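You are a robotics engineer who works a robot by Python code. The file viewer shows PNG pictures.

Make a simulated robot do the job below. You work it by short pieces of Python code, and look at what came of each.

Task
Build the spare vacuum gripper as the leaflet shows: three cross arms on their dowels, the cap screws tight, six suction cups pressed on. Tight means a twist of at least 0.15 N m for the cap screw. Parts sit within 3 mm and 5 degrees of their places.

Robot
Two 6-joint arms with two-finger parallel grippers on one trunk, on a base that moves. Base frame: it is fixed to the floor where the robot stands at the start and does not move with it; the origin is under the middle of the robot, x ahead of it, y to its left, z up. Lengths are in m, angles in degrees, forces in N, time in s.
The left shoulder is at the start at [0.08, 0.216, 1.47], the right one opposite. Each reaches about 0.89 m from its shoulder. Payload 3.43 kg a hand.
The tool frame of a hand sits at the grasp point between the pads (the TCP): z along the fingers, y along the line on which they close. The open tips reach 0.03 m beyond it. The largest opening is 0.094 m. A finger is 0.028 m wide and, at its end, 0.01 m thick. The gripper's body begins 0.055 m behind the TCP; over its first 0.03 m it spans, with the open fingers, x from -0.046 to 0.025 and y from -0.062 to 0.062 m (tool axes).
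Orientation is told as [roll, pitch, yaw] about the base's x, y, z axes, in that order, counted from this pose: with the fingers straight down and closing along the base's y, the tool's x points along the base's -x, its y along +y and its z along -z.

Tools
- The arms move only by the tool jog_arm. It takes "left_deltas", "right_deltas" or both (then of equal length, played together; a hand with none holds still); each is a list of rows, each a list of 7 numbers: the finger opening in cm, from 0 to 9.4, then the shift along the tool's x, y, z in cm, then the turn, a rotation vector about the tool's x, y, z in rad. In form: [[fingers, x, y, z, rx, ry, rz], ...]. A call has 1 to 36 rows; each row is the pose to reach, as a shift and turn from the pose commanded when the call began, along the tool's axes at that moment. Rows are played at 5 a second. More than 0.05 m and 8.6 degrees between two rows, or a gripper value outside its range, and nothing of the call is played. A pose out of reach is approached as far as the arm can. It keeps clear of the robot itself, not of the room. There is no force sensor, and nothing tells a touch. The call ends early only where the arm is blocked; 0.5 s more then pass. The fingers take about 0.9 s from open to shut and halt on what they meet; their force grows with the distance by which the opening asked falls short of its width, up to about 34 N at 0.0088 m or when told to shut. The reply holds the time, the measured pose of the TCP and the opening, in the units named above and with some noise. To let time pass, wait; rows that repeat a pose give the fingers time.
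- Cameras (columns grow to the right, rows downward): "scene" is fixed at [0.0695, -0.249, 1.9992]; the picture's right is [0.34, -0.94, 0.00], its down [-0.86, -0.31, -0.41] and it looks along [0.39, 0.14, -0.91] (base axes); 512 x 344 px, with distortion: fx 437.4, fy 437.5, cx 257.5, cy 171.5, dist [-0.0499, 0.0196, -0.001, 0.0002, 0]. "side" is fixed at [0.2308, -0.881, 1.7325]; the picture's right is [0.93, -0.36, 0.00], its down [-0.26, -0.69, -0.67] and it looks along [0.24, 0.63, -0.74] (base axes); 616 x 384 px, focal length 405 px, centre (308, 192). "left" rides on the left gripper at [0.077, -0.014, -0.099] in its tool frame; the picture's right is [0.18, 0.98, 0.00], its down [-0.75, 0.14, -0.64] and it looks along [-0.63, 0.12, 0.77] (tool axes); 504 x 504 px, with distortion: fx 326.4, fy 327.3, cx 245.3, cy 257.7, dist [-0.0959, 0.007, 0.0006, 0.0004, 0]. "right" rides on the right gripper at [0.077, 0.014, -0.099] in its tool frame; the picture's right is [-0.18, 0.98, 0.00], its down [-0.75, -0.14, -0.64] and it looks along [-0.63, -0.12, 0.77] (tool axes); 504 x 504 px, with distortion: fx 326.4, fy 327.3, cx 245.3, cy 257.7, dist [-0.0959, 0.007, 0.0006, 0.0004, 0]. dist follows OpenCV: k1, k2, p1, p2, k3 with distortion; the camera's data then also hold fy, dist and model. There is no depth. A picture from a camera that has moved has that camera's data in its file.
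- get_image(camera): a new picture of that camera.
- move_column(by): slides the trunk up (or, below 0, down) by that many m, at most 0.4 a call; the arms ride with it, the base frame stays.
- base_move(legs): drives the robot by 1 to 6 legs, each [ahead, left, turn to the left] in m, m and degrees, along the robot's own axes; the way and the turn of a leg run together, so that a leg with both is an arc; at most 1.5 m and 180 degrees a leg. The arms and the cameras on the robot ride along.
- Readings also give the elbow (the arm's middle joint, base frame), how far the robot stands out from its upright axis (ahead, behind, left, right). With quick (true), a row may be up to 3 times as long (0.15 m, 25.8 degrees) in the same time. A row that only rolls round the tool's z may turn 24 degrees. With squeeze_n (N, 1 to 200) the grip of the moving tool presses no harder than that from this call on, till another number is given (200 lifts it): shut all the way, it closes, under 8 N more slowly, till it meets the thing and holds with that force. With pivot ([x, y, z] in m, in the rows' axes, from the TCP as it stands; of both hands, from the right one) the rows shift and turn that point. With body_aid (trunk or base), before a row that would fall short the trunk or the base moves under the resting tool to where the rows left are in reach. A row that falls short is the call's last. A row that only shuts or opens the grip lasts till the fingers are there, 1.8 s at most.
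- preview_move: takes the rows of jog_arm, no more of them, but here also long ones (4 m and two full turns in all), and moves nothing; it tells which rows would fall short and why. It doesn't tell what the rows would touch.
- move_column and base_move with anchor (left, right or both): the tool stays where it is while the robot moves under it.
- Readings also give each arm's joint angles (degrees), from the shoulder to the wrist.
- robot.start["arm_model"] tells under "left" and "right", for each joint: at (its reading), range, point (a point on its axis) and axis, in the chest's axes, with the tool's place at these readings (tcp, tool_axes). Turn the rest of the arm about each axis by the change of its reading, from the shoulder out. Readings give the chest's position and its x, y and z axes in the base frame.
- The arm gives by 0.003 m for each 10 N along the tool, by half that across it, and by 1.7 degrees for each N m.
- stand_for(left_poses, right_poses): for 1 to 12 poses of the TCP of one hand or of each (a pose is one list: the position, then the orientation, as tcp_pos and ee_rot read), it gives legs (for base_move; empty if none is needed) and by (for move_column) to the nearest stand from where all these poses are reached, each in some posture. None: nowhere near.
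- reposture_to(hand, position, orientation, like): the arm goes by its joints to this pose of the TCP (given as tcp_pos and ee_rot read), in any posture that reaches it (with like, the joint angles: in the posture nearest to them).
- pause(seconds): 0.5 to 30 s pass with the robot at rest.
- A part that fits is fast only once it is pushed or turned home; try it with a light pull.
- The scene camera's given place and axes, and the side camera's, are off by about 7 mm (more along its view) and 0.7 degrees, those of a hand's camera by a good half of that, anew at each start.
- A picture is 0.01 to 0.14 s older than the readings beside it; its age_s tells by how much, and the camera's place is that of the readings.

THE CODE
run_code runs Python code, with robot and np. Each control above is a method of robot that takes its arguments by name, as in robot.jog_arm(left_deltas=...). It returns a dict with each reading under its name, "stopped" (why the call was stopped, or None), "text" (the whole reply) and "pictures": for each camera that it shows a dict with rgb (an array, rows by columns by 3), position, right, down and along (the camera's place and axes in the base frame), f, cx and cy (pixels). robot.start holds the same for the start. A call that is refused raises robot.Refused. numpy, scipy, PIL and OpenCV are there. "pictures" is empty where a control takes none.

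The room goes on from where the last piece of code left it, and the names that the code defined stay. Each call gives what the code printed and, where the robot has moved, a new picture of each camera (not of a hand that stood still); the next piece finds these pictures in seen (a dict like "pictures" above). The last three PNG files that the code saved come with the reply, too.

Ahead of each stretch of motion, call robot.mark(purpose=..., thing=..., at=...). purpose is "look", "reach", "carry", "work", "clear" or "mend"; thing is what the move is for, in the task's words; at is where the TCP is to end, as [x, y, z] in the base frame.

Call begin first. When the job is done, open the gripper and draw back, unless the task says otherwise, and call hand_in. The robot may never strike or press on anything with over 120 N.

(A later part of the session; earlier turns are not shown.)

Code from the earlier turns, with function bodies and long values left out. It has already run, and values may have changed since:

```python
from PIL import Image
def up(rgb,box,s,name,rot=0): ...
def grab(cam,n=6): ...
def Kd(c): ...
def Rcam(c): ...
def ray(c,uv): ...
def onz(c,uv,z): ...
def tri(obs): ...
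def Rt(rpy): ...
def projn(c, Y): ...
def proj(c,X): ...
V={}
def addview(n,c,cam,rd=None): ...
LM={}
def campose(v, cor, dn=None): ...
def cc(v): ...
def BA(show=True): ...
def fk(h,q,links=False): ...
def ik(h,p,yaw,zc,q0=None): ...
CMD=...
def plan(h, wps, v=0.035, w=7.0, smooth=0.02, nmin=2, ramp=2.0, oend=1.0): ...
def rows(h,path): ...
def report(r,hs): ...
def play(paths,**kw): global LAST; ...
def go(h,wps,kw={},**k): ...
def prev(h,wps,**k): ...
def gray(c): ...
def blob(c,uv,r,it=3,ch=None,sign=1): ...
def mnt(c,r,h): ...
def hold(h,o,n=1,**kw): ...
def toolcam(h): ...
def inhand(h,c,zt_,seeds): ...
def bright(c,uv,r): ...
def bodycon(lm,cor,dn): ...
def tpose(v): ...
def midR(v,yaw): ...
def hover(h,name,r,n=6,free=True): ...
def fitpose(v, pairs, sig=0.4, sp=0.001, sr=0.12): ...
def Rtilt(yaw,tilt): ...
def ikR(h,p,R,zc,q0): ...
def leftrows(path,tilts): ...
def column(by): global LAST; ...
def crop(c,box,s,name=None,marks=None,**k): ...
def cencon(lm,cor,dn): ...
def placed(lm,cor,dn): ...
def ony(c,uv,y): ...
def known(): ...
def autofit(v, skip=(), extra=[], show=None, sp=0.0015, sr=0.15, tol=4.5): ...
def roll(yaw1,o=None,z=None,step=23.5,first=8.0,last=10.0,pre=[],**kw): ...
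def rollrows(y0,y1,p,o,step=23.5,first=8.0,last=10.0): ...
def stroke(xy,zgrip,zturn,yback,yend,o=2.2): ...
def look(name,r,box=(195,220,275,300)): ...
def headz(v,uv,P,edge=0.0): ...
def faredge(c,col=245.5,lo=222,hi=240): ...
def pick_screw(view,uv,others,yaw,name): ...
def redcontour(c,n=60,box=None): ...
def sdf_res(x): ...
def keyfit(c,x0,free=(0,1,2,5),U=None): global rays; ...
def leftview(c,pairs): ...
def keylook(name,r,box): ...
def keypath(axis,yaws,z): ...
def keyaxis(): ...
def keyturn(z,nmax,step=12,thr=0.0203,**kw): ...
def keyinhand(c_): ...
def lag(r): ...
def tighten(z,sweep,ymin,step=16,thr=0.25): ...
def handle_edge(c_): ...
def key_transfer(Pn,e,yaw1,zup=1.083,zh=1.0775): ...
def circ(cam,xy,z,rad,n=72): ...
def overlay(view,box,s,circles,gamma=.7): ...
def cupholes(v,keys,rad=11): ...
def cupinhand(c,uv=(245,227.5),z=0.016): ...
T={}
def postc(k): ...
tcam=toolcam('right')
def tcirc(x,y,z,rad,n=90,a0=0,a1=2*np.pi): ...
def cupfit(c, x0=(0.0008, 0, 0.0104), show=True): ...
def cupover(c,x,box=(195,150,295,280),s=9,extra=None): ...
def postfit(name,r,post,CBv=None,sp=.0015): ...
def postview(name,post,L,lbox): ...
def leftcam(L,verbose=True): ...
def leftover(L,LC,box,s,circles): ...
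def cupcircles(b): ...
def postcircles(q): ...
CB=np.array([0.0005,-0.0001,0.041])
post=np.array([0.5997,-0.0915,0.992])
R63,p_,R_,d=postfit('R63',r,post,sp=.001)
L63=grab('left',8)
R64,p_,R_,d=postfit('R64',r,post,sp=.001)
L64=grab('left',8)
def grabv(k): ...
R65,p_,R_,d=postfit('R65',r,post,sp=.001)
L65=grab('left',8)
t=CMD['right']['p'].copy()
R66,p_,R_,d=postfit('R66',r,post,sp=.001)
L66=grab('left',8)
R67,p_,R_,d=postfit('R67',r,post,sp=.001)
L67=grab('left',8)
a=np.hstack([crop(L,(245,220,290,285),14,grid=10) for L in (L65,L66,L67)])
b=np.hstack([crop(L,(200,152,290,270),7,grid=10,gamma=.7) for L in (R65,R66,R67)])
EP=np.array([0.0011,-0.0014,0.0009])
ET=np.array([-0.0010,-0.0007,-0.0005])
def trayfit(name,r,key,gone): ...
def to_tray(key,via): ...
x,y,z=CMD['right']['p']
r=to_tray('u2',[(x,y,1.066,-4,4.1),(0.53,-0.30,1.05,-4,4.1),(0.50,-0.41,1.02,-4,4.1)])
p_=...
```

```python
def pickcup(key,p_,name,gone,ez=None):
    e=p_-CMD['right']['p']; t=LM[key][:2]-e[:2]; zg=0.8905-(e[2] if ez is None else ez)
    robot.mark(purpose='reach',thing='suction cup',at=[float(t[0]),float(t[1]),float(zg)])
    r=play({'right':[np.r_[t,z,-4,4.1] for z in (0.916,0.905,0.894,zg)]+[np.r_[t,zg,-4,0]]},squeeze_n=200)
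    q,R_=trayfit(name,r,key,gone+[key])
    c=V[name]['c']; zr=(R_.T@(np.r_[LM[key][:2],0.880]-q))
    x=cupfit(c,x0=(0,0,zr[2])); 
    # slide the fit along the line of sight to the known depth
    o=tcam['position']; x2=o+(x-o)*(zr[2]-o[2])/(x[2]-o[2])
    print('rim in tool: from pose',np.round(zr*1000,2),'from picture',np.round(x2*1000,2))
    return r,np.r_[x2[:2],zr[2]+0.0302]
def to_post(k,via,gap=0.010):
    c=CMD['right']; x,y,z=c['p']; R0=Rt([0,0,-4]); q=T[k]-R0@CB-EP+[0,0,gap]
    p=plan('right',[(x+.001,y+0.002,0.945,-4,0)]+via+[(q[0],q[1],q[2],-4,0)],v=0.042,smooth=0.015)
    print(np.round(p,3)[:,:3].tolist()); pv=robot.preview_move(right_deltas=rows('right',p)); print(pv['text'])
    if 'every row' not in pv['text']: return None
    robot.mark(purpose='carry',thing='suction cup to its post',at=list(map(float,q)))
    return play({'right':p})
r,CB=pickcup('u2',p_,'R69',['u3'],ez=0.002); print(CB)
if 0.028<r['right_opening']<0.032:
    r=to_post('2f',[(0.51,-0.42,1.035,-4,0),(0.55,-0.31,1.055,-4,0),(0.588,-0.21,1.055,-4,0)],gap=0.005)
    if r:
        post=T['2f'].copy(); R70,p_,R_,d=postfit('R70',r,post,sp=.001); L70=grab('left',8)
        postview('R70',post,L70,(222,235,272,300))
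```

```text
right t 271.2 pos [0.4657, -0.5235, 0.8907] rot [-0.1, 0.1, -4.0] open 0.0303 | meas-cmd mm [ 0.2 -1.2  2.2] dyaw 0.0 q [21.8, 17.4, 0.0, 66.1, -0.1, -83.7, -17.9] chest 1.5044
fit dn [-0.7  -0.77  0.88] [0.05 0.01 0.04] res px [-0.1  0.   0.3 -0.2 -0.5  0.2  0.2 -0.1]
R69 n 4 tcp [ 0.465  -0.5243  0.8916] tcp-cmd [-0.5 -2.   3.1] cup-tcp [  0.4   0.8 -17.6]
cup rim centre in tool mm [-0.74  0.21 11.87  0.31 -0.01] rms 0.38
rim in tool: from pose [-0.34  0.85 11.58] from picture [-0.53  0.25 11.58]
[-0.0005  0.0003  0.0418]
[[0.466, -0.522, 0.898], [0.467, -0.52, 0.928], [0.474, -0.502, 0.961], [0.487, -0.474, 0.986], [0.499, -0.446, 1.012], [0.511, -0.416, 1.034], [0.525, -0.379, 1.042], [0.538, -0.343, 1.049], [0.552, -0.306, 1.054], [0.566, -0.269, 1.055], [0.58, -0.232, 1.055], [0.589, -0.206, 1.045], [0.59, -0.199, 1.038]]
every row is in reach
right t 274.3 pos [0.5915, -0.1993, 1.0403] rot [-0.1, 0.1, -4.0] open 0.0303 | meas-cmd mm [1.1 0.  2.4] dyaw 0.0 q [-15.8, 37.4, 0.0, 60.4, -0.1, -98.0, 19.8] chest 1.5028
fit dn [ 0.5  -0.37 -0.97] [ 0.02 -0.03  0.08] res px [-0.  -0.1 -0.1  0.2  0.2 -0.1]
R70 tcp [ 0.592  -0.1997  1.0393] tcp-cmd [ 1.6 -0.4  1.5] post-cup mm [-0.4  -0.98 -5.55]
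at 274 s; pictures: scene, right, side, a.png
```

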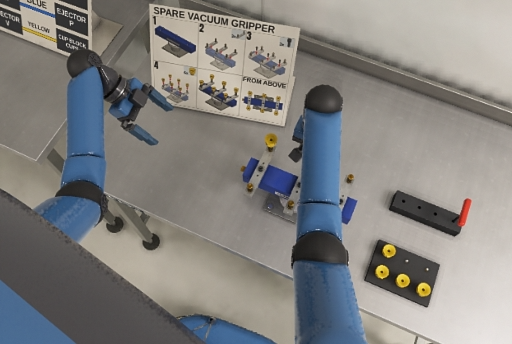

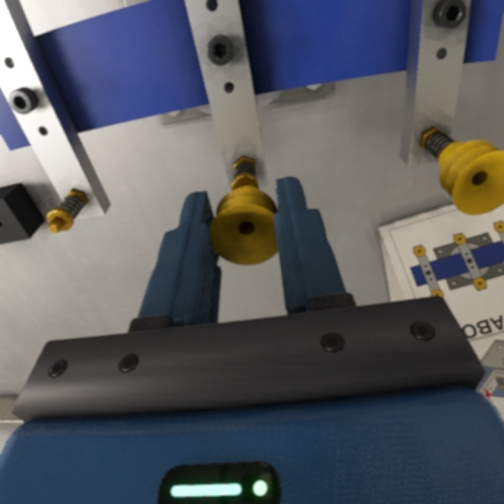

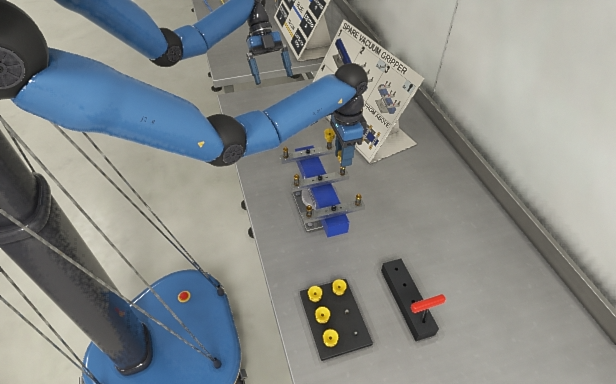

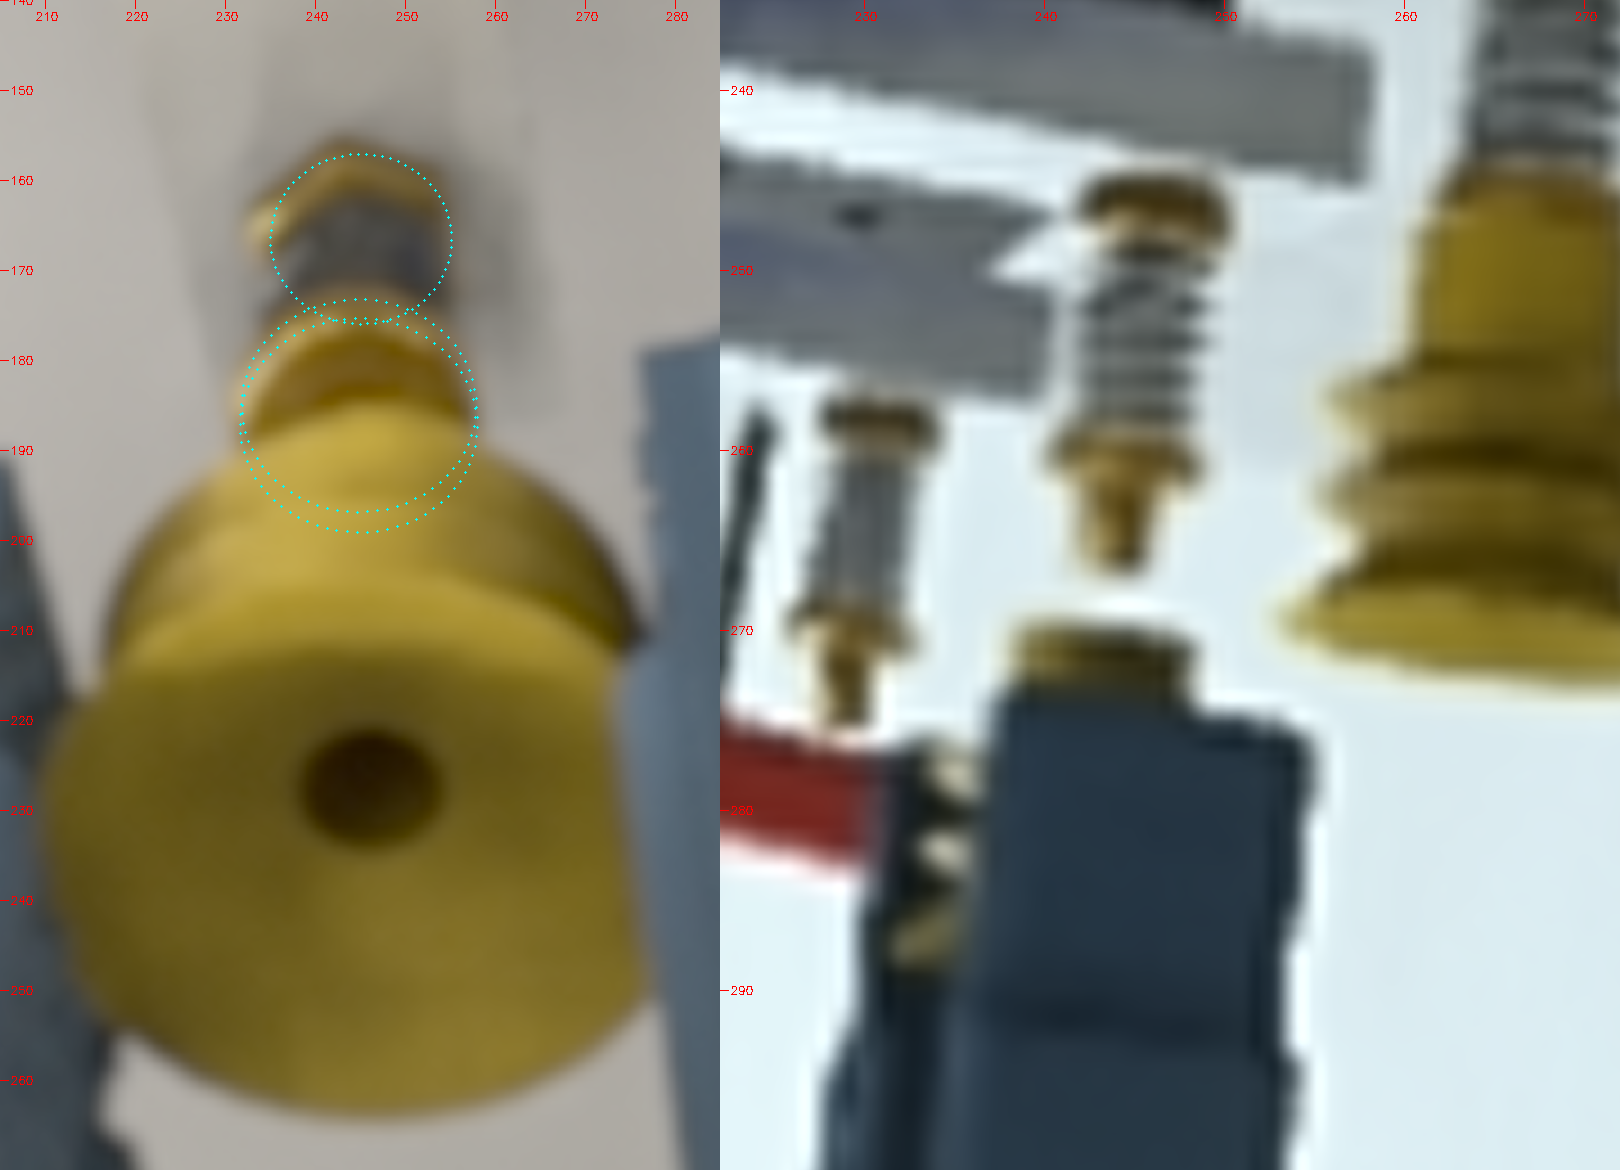

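```python
def fitcup(k,dxy,ztcp,n,lbox):
    # ztcp: actual TCP height now
    c=CMD['right']; ez=np.clip(ztcp-c['p'][2],0,0.002); t=c['p'][:2]+dxy; seat=0.9837+CB[2]-0.0015-ez; z0=c['p'][2]
    robot.mark(purpose='carry',thing='suction cup onto its post',at=[float(t[0]),float(t[1]),float(seat+0.0035)])
    r=play({'right':[np.r_[t,z,-4,0] for z in (z0-0.001,(z0+seat+0.0035)/2+0.001,seat+0.0035)]})
    import io,contextlib
    A,p_,R_,d=postfit(f'R{n}a',r,T[k],sp=.001); LA=grab('left',4)
    lagz=(p_[2]+r['right_tcp_pos'][2])/2-CMD['right']['p'][2]
    ok=lagz<ez+0.0022 and np.hypot(*d[:2])<0.0017
    print('lag',lagz,'ez',ez,'ok',ok)
    if not ok: postview(f'R{n}a',T[k],LA,lbox); return None
    return presscup(k,seat,n,lbox,[(A,LA)])
def presscup(k,seat,n,lbox,ims):
    t=CMD['right']['p'][:2].copy()
    robot.mark(purpose='work',thing='press suction cup home',at=[float(t[0]),float(t[1]),float(seat-0.008)])
    r=play({'right':[np.r_[t,seat+z,-4,0] for z in (-0.001,-0.005,-0.008,-0.008,-0.005,-0.002)]})
    r=hold('right',0,n=4,squeeze_n=1)
    B,p1,R_,d=postfit(f'R{n}b',r,T[k],sp=.001); LB=grab('left',6); x1=cupfit(B,x0=(0,0,CB[2]-0.0302))
    robot.mark(purpose='work',thing='light pull on the suction cup',at=[float(t[0]),float(t[1]),float(seat+0.0065)])
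    r=play({'right':[np.r_[t,seat+z,-4,0] for z in (0.0005,0.0035,0.0065)]})
    C,p2,R_,d=postfit(f'R{n}c',r,T[k],sp=.001); LC_=grab('left',6); x2=cupfit(C,x0=(0,0,x1[2]+p2[2]-p1[2]))
    print('hand rose',round((p2[2]-p1[2])*1000,1),'cup slid in fingers',round((x2[2]-x1[2])*1000,1),'rim z',round(p1[2]-x1[2],4),round(p2[2]-x2[2],4))
    ims=ims+[(B,LB),(C,LC_)]; s=600/(lbox[2]-lbox[0])
    a=np.hstack([crop(L,lbox,s,grid=10)[:,:600] for R,L in ims]); b=np.hstack([crop(R,(195,150,295,270),6,grid=10,gamma=.7) for R,L in ims])
    Image.fromarray(np.vstack([a,b])).save('a.png'); return r
r=fitcup('2f',np.array([-0.0001,-0.0012]),1.0398,71,(222,238,272,292))
```

```text
right t 275.2 pos [0.5919, -0.2014, 1.0275] rot [-0.1, 0.0, -4.0] open 0.0303 | meas-cmd mm [ 1.6 -0.9  1.9] dyaw 0.0 q [-15.7, 37.2, 0.0, 58.7, -0.1, -96.0, 19.6] chest 1.5028
fit dn [-0.31  0.18 -0.35] [ 0.05 -0.    0.1 ] res px [ 0.1 -0.1 -0.1  0.1  0.1 -0. ]
R71a tcp [ 0.5916 -0.2012  1.0271] tcp-cmd [ 1.2 -0.7  1.6] post-cup mm [-0.03  0.54  6.63]
lag 0.00176603735035874 ez 0.0019205652973672827 ok True
right t 276.7 pos [0.5921, -0.2002, 1.027] rot [-0.4, -0.1, -4.1] open 0.0303 | meas-cmd mm [1.8 0.3 6.9] dyaw -0.1 q [-15.7, 37.4, 0.0, 57.9, -0.3, -95.3, 19.7] chest 1.5036
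right t 277.7 pos [0.5915, -0.2001, 1.0234] rot [0.0, 0.0, -4.0] open 0.0315 | meas-cmd mm [1.2 0.4 3.3] dyaw 0.0 q [-15.6, 37.2, 0.0, 57.9, 0.1, -95.1, 19.5] chest 1.5029
fit dn [ 0.48 -0.49 -0.25] [ 0.04 -0.02  0.11] res px [ 0.  -0.2 -0.2  0.3  0.1 -0.1]
R71b tcp [ 0.592  -0.2006  1.0232] tcp-cmd [ 1.6 -0.1  3.1] post-cup mm [-0.45 -0.14 10.63]
cup rim centre in tool mm [-1.74  0.05 10.63  0.28 -0.02] rms 0.68
right t 278.8 pos [0.59, -0.2011, 1.029] rot [-0.1, 0.4, -4.0] open 0.0318 | meas-cmd mm [-0.3 -0.6  0.4] dyaw 0.0 q [-15.7, 37.4, 0.0, 58.5, 0.1, -96.3, 19.5] chest 1.503
fit dn [ 1.55  0.36 -0.86] [ 0.06 -0.05  0.19] res px [ 0.  -0.2 -0.2  0.2  0.3  0. ]
R71c tcp [ 0.5916 -0.2007  1.0281] tcp-cmd [ 1.2 -0.2 -0.4] post-cup mm [0.26 0.03 5.65]
cup rim centre in tool mm [-2.33  0.09 15.68  0.31 -0.02] rms 0.59
hand rose 5.0 cup slid in fingers 5.1 rim z 1.0125 1.0125
at 279 s; pictures: scene, right, side, a.png
```

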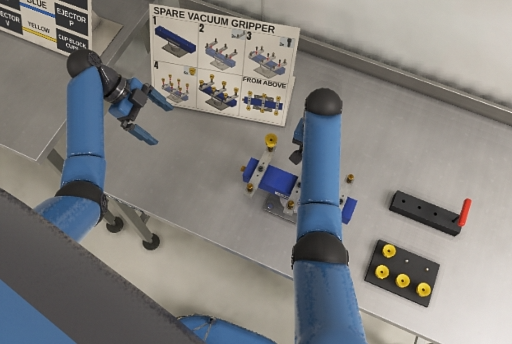

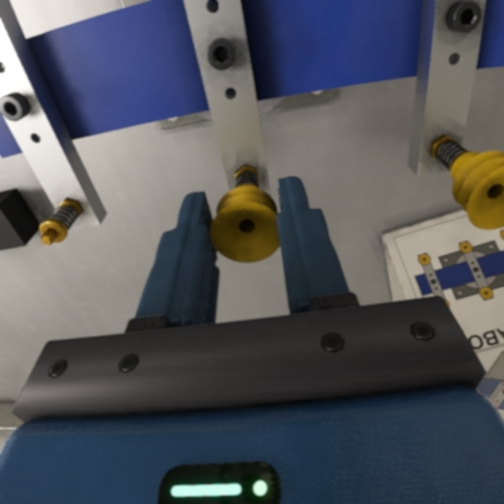

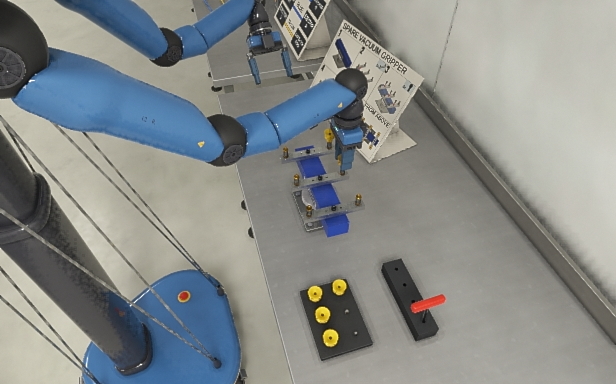

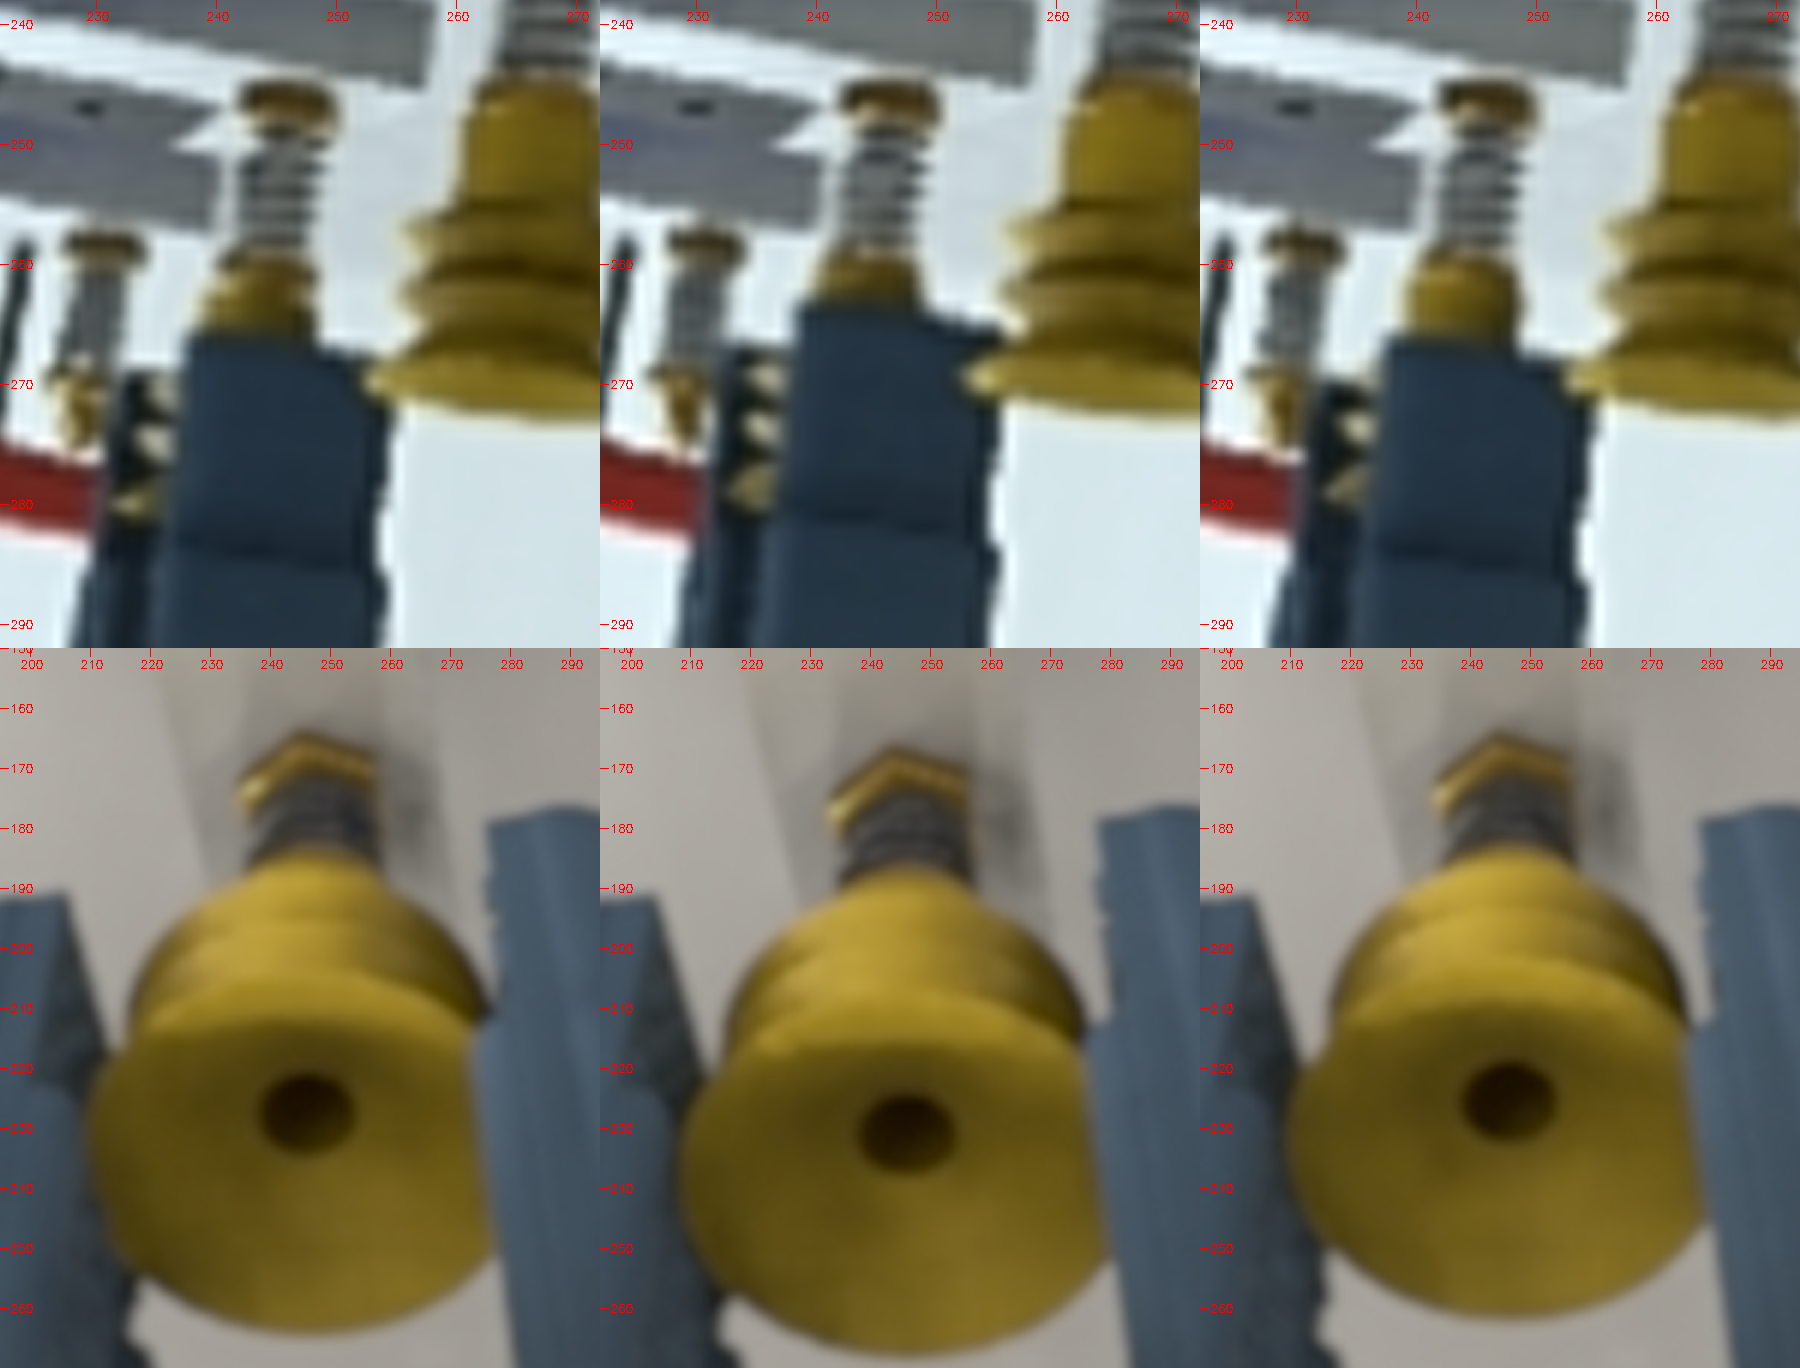

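```python
ET=np.array([-0.0003,-0.0014,0.0025]); EP=np.array([0.0014,-0.0006,0.0016])
x,y,z=CMD['right']['p']
r=to_tray('u1',[(x,y,1.072,-4,4.1),(0.54,-0.30,1.055,-4,4.1),(0.505,-0.385,1.02,-4,4.1)])
if r: p_,R_=trayfit('R72',r,'u1',['u3','u2'])
```

```text
right t 279.7 pos [0.5928, -0.2017, 1.0296] rot [-0.1, 0.4, -4.0] open 0.0407 | meas-cmd mm [ 2.5 -1.2  1. ] dyaw 0.0 q [-15.6, 37.4, 0.0, 58.8, 0.0, -96.6, 19.4] chest 1.503
[[0.59, -0.201, 1.038], [0.588, -0.204, 1.066], [0.572, -0.238, 1.066], [0.555, -0.271, 1.06], [0.538, -0.305, 1.052], [0.524, -0.338, 1.039], [0.511, -0.371, 1.025], [0.498, -0.401, 1.005], [0.486, -0.428, 0.981], [0.475, -0.455, 0.956], [0.47, -0.466, 0.93], [0.47, -0.467, 0.921]]
every row is in reach
right t 282.4 pos [0.4701, -0.4665, 0.9249] rot [-0.1, 0.3, -3.9] open 0.0407 | meas-cmd mm [0.5 0.5 3.9] dyaw 0.1 q [14.9, 14.0, 0.0, 77.1, -0.1, -91.3, -11.1] chest 1.503
fit dn [-0.33 -1.64  0.2 ] [-0.02  0.02  0.06] res px [ 0.2 -0.1 -0.1  0.1 -0.1  0. ]
R72 n 3 tcp [ 0.4698 -0.4681  0.9251] tcp-cmd [ 0.2 -1.2  4.1] cup-tcp [ -0.5  -0.2 -51.2]
at 282 s; pictures: scene, right, side, a.png
```

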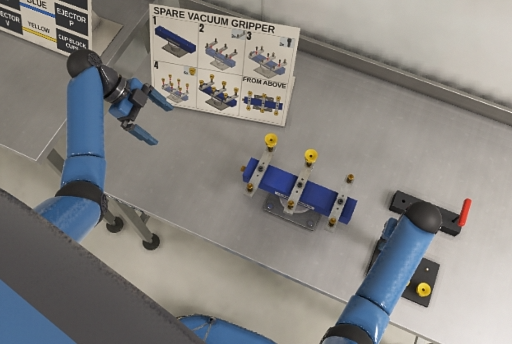

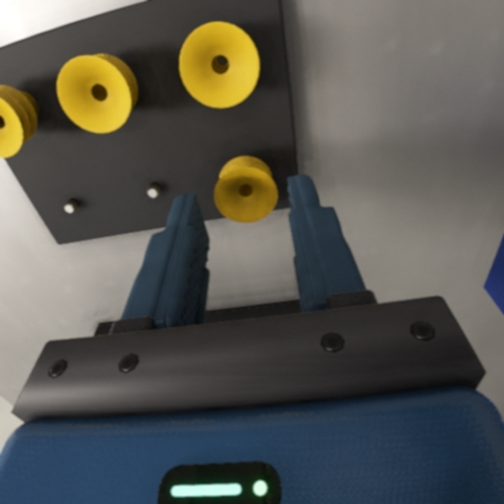

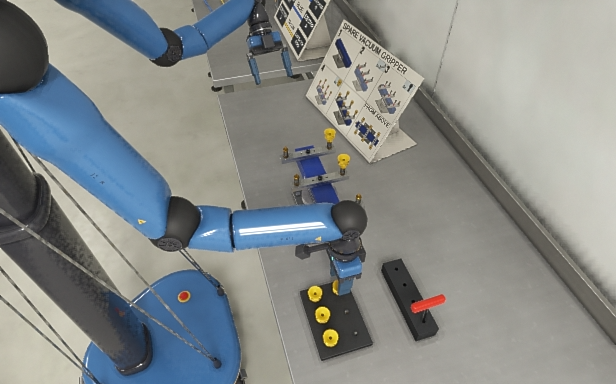

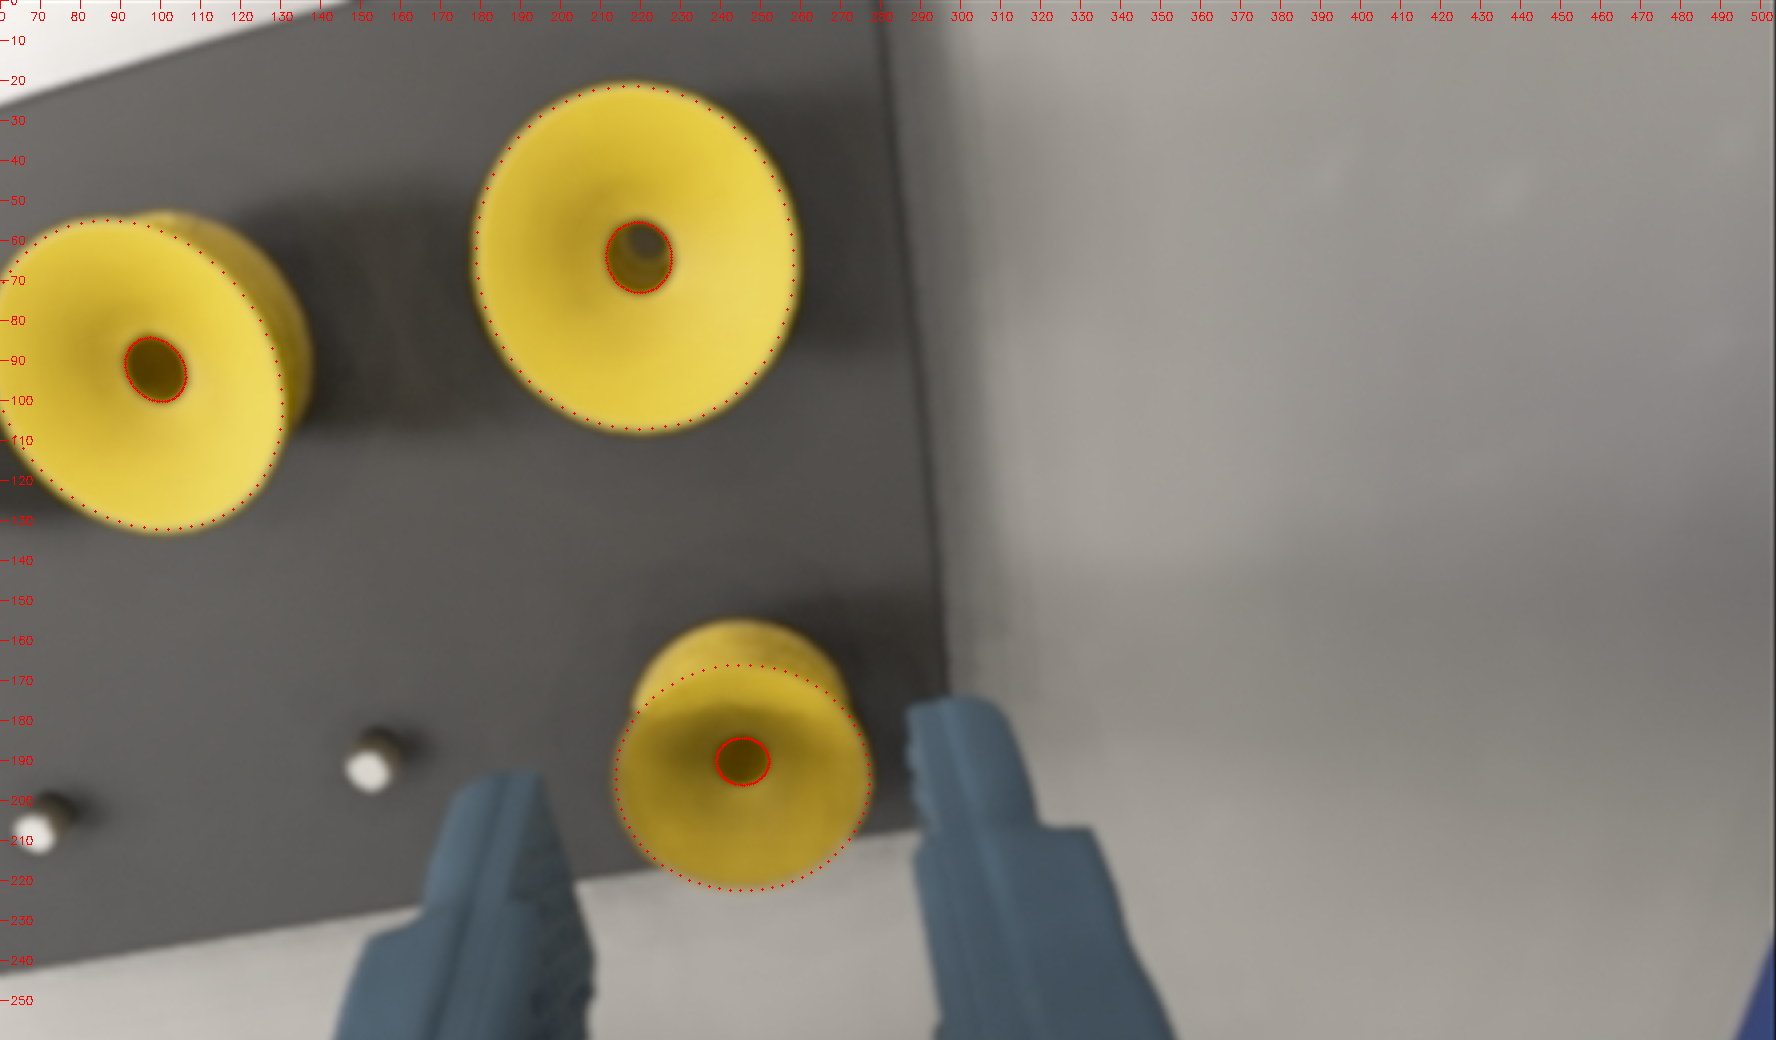

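```python
r,CB=pickcup('u1',p_,'R73',['u3','u2'],ez=0.0033); print(CB)
if 0.028<r['right_opening']<0.032:
    r=to_post('3f',[(0.525,-0.395,1.03,-4,0),(0.578,-0.32,1.056,-4,0)],gap=0.005)
    if r:
        post=T['3f'].copy(); R74,p_,R_,d=postfit('R74',r,post,sp=.001); L74=grab('left',8)
        postview('R74',post,L74,(205,245,255,310))
```

```text
right t 284.2 pos [0.4702, -0.4676, 0.89] rot [-0.1, 0.4, -3.9] open 0.0298 | meas-cmd mm [ 1.2 -0.4  2.8] dyaw 0.1 q [14.9, 14.9, 0.0, 69.6, -0.1, -84.7, -11.1] chest 1.5035
fit dn [-1.22 -1.13  0.37] [-0.01  0.01  0.02] res px [-0.  -0.1 -0.   0. ]
R73 n 2 tcp [ 0.469  -0.4687  0.8904] tcp-cmd [-0.1 -1.5  3.2] cup-tcp [  0.3   0.3 -16.4]
cup rim centre in tool mm [-1.1   0.02 10.35  0.27 -0.  ] rms 0.37
rim in tool: from pose [-0.33  0.39 10.37] from picture [-1.12  0.02 10.37]
[-0.0011  0.      0.0406]
[[0.469, -0.467, 0.897], [0.47, -0.465, 0.928], [0.482, -0.45, 0.963], [0.5, -0.426, 0.992], [0.519, -0.403, 1.02], [0.541, -0.373, 1.038], [0.564, -0.34, 1.049], [0.579, -0.316, 1.044], [0.582, -0.311, 1.036]]
every row is in reach
right t 286.5 pos [0.5826, -0.3127, 1.0376] rot [0.0, 0.4, -3.9] open 0.0298 | meas-cmd mm [ 0.5 -2.2  1.6] dyaw 0.1 q [-4.6, 31.8, 0.0, 69.7, 0.0, -101.9, 8.4] chest 1.5035
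fit dn [ 0.71  1.26 -0.35] [ 0.   -0.02  0.07] res px [-0.1 -0.2  0.2  0.2]
R74 tcp [ 0.5833 -0.3114  1.0373] tcp-cmd [ 1.2 -0.9  1.3] post-cup mm [ 0.44  0.28 -4.68]
at 286 s; pictures: scene, right, side, a.png
```

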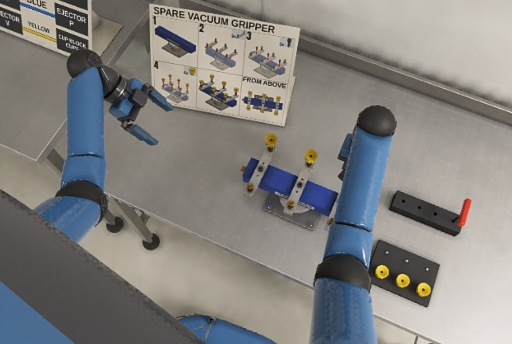

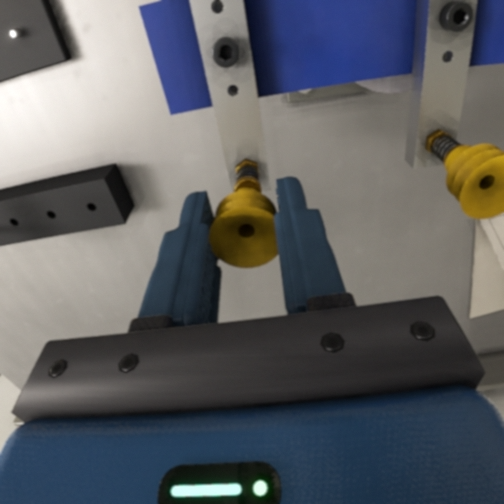

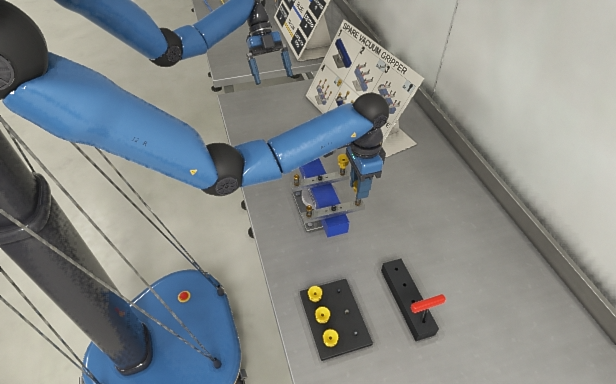

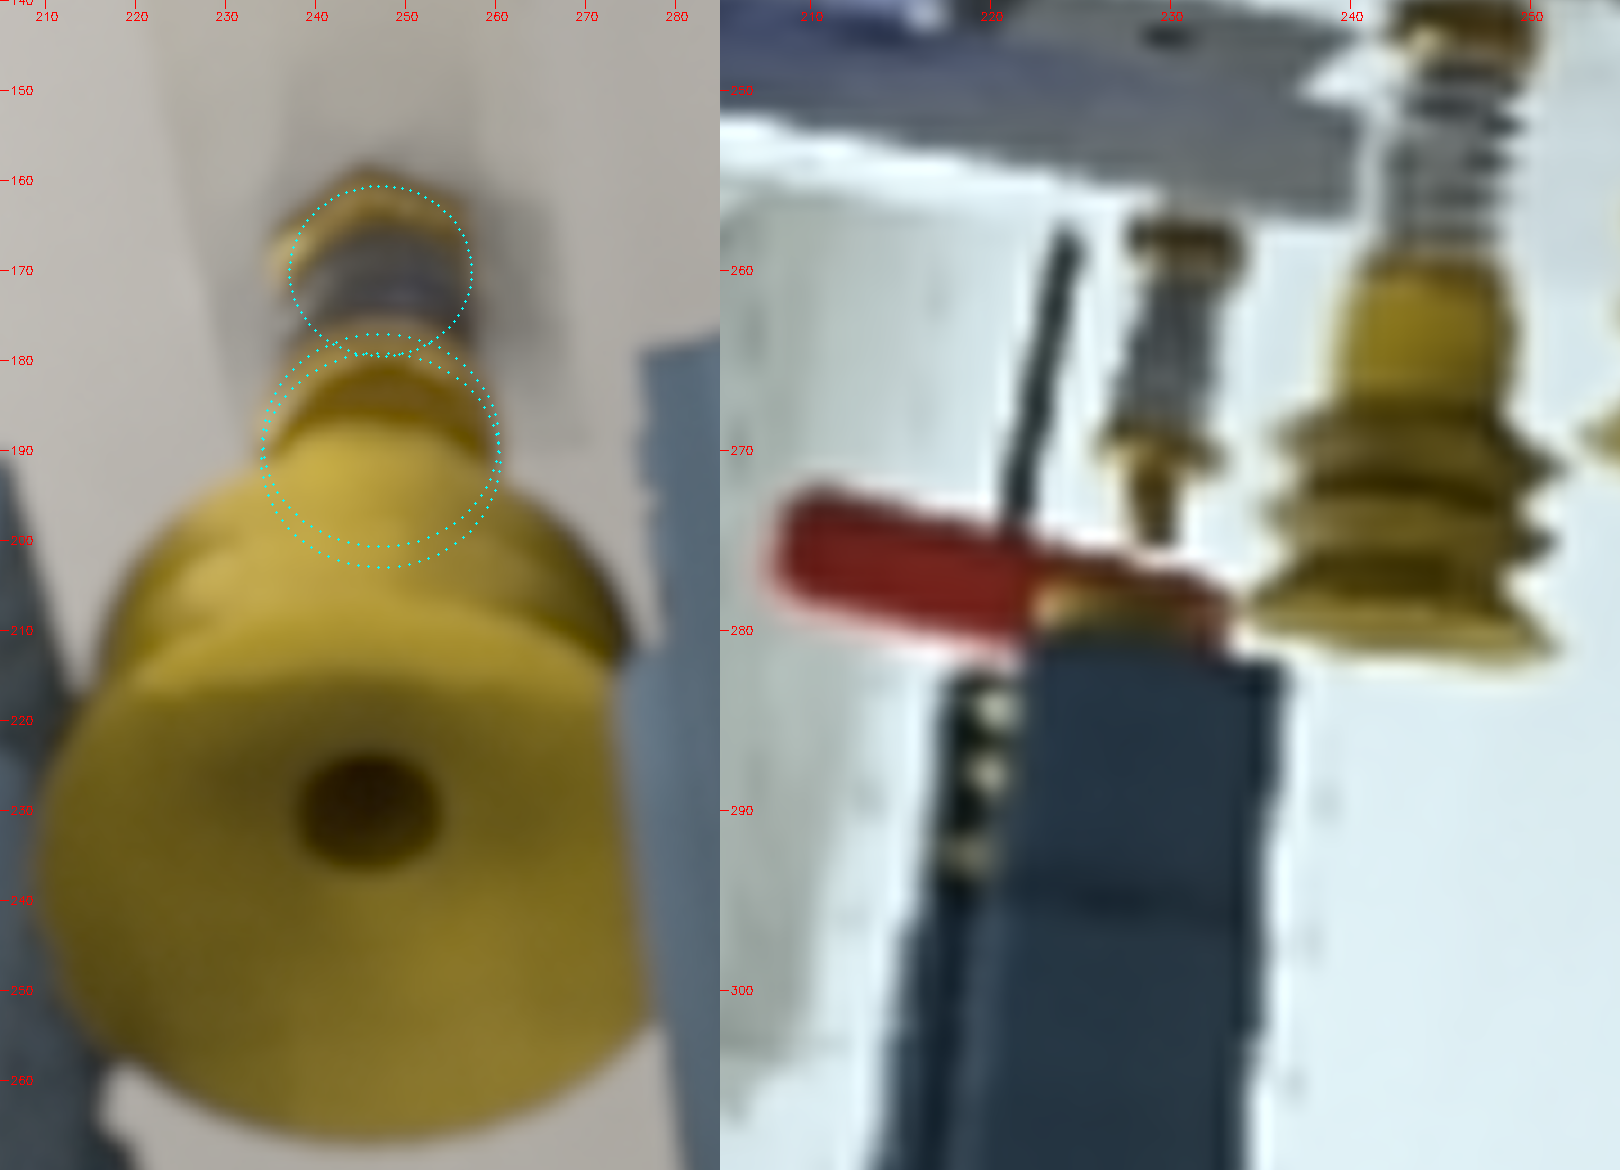

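```python
r=fitcup('3f',np.array([0.0007,0.0002]),1.0374,75,(208,250,258,304))
```

```text
right t 287.4 pos [0.5825, -0.3103, 1.0277] rot [0.0, 0.2, -3.9] open 0.0298 | meas-cmd mm [-0.3  0.   2.9] dyaw 0.1 q [-4.6, 31.7, 0.0, 68.2, 0.0, -100.0, 8.4] chest 1.5035
fit dn [ 1.42 -0.65 -0.69] [-0.07 -0.04  0.08] res px [-0.1 -0.1  0.1  0.2]
R75a tcp [ 0.5839 -0.311   1.027 ] tcp-cmd [ 1.1 -0.6  2.2] post-cup mm [-0.32 -0.15  5.55]
lag 0.0025254727650807496 ez 0.0014340836872623886 ok True
right t 288.8 pos [0.5852, -0.3099, 1.0236] rot [0.1, 0.1, -3.9] open 0.0298 | meas-cmd mm [2.4 0.4 4.3] dyaw 0.1 q [-4.5, 31.8, 0.0, 67.3, 0.1, -99.2, 8.4] chest 1.5025
right t 290.0 pos [0.5826, -0.3108, 1.0224] rot [0.0, 0.2, -3.9] open 0.0316 | meas-cmd mm [-0.2 -0.5  3.1] dyaw 0.1 q [-4.5, 31.7, 0.0, 67.3, 0.0, -99.1, 8.4] chest 1.5027
fit dn [ 1.26 -0.12 -0.13] [-0.04 -0.03  0.1 ] res px [-0.1 -0.2  0.1  0.2]
R75b tcp [ 0.5839 -0.3109  1.0223] tcp-cmd [ 1.1 -0.6  2.9] post-cup mm [-0.25 -0.21 10.3 ]
cup rim centre in tool mm [-2.17  0.    9.62  0.29 -0.04] rms 0.73
right t 291.2 pos [0.5847, -0.3112, 1.0277] rot [0.0, 0.3, -3.9] open 0.0316 | meas-cmd mm [ 1.9 -0.9 -0.1] dyaw 0.1 q [-4.6, 32.0, 0.0, 67.9, 0.0, -100.2, 8.4] chest 1.5018
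fit dn [-0.48  0.2  -0.01] [-0.01  0.01  0.11] res px [-0.  -0.2  0.   0.1]
R75c tcp [ 0.5842 -0.311   1.0277] tcp-cmd [ 1.4 -0.7 -0.1] post-cup mm [-0.51 -0.15  4.88]
cup rim centre in tool mm [-1.98 -0.01 15.26  0.3  -0.02] rms 0.62
hand rose 5.4 cup slid in fingers 5.6 rim z 1.0127 1.0124
at 291 s; pictures: scene, right, side, a.png
```

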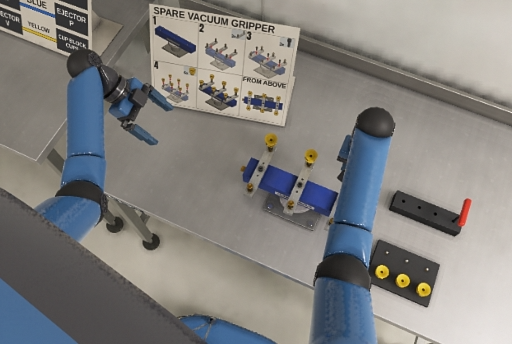

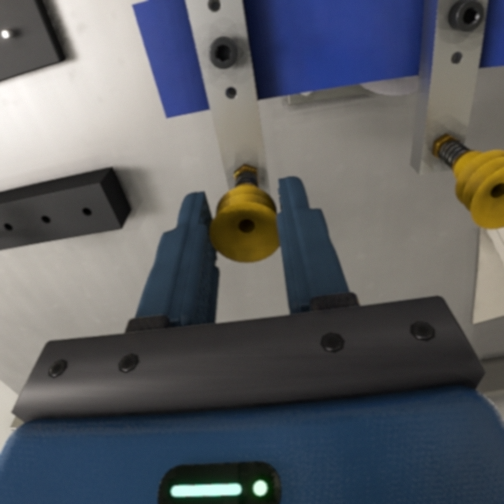

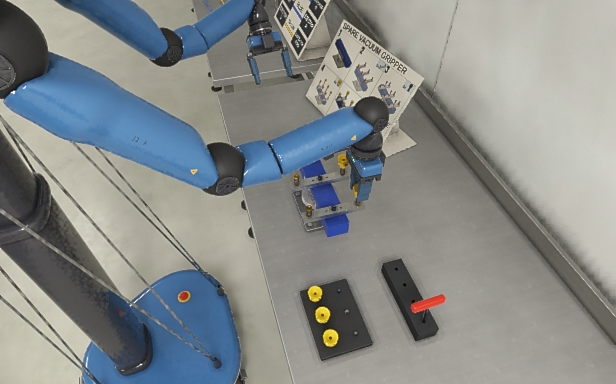

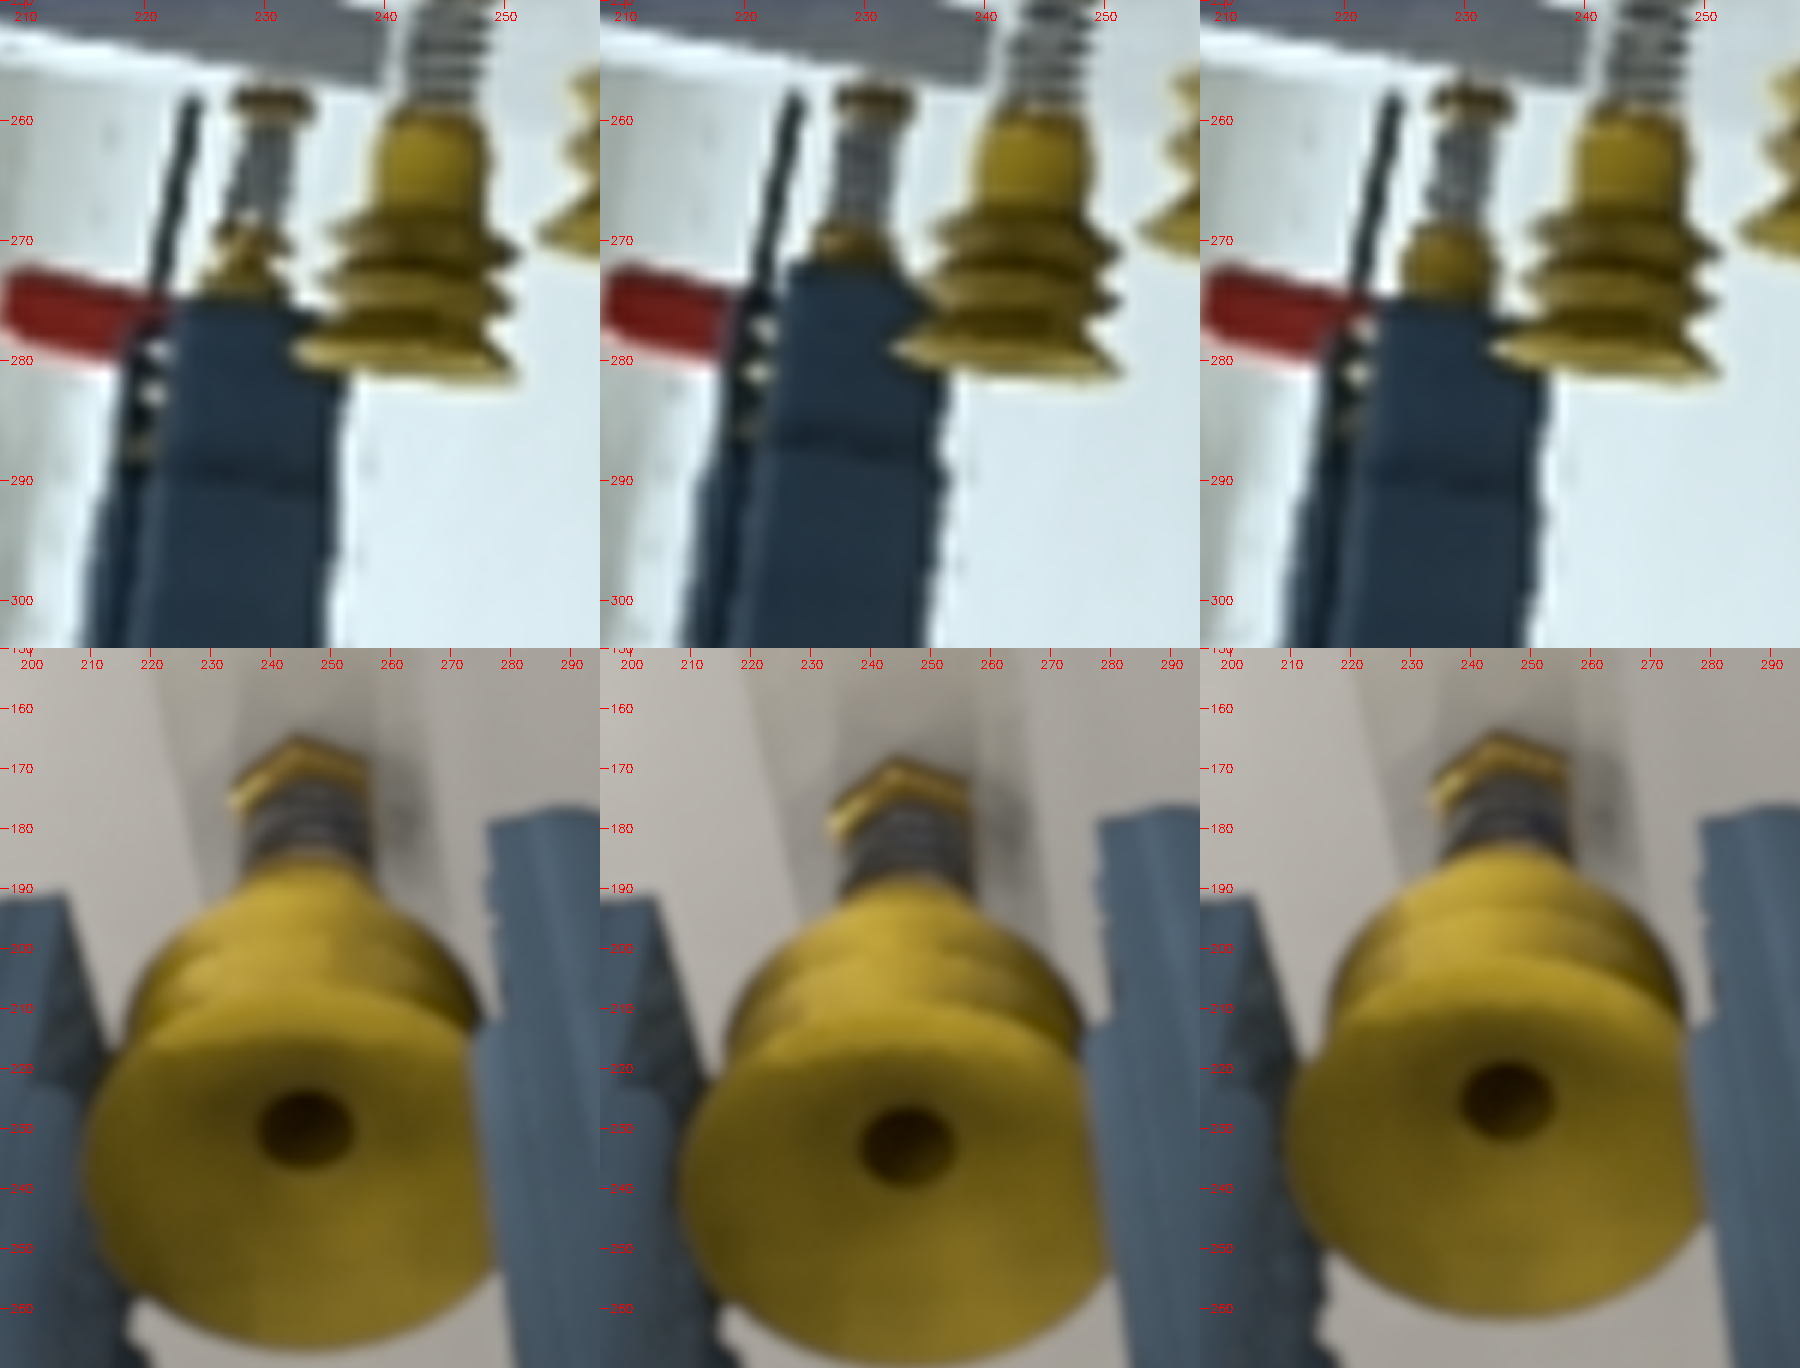

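```python
def to_tray(key,via,name=None,k=None):
    c=CMD['right']; x,y,z=c['p']; u=LM[key]-ET
    robot.mark(purpose='clear',thing='fitted suction cup',at=[float(x),float(y),1.056])
    r=hold('right',4.1,squeeze_n=200)
    if name:
        C,p2,R_,d=postfit(name,r,T[k],sp=.001); x2=cupfit(C,x0=(-.001,0,0.016)); print('hole px',blob(C,proj(tcam,x2+[0,0,.006])[0],9.5)[0],'before',blob(V[name[:-1]+'c']['c'],proj(tcam,x2+[0,0,.006])[0],9.5)[0])
    p=plan('right',via+[(u[0]+0.002,u[1]+0.004,0.95,-4,4.1),(u[0],u[1],0.918,-4,4.1)],v=0.042,smooth=0.012)
    print(np.round(p,3)[:,:3].tolist()); pv=robot.preview_move(right_deltas=rows('right',p)); print(pv['text'])
    if 'every row' not in pv['text']: return None
    robot.mark(purpose='reach',thing='next suction cup',at=[float(u[0]),float(u[1]),0.918])
    return play({'right':p})
ET=np.array([0.0,-0.0014,0.0035])
x,y,z=CMD['right']['p']
r=to_tray('u4',[(x,y,1.072,-4,4.1),(0.52,-0.37,1.05,-4,4.1),(0.44,-0.435,0.99,-4,4.1)],'R75d','3f')
if r: p_,R_=trayfit('R76',r,'u4',['u3','u2','u1'])
```

```text
right t 292.0 pos [0.5847, -0.3114, 1.0289] rot [0.0, 0.3, -3.9] open 0.0404 | meas-cmd mm [ 1.9 -1.1  1.1] dyaw 0.1 q [-4.5, 31.9, 0.0, 68.1, 0.0, -100.4, 8.4] chest 1.5018
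fit dn [-0.75  0.13 -0.13] [-0.02  0.02  0.13] res px [-0.  -0.2  0.   0.1]
R75d tcp [ 0.584  -0.3113  1.0288] tcp-cmd [ 1.2 -0.9  0.9] post-cup mm [-0.24  0.12  3.8 ]
cup rim centre in tool mm [-2.05  0.32 16.02  0.28 -0.04] rms 0.55
hole px (np.float64(246.78), np.float64(224.03)) before (np.float64(245.69), np.float64(224.83))
[[0.583, -0.31, 1.038], [0.578, -0.315, 1.067], [0.549, -0.342, 1.06], [0.521, -0.369, 1.049], [0.493, -0.392, 1.03], [0.465, -0.414, 1.009], [0.439, -0.436, 0.987], [0.417, -0.454, 0.957], [0.41, -0.462, 0.928], [0.409, -0.463, 0.918]]
every row is in reach
right t 294.4 pos [0.4084, -0.4637, 0.92] rot [0.0, 0.3, -4.0] open 0.0404 | meas-cmd mm [-0.9 -0.8  2. ] dyaw 0.0 q [16.6, 4.1, 0.0, 89.1, -0.1, -93.4, -12.7] chest 1.5018
fit dn [ 0.5   0.14 -0.05] [ 0.02 -0.    0.  ] res px [ 0.1  0.1 -0.2 -0.1  0.1  0. ]
R76 n 3 tcp [ 0.4089 -0.4636  0.92  ] tcp-cmd [-0.4 -0.7  2. ] cup-tcp [  0.4  -0.7 -46. ]
at 294 s; pictures: scene, right, side, a.png
```

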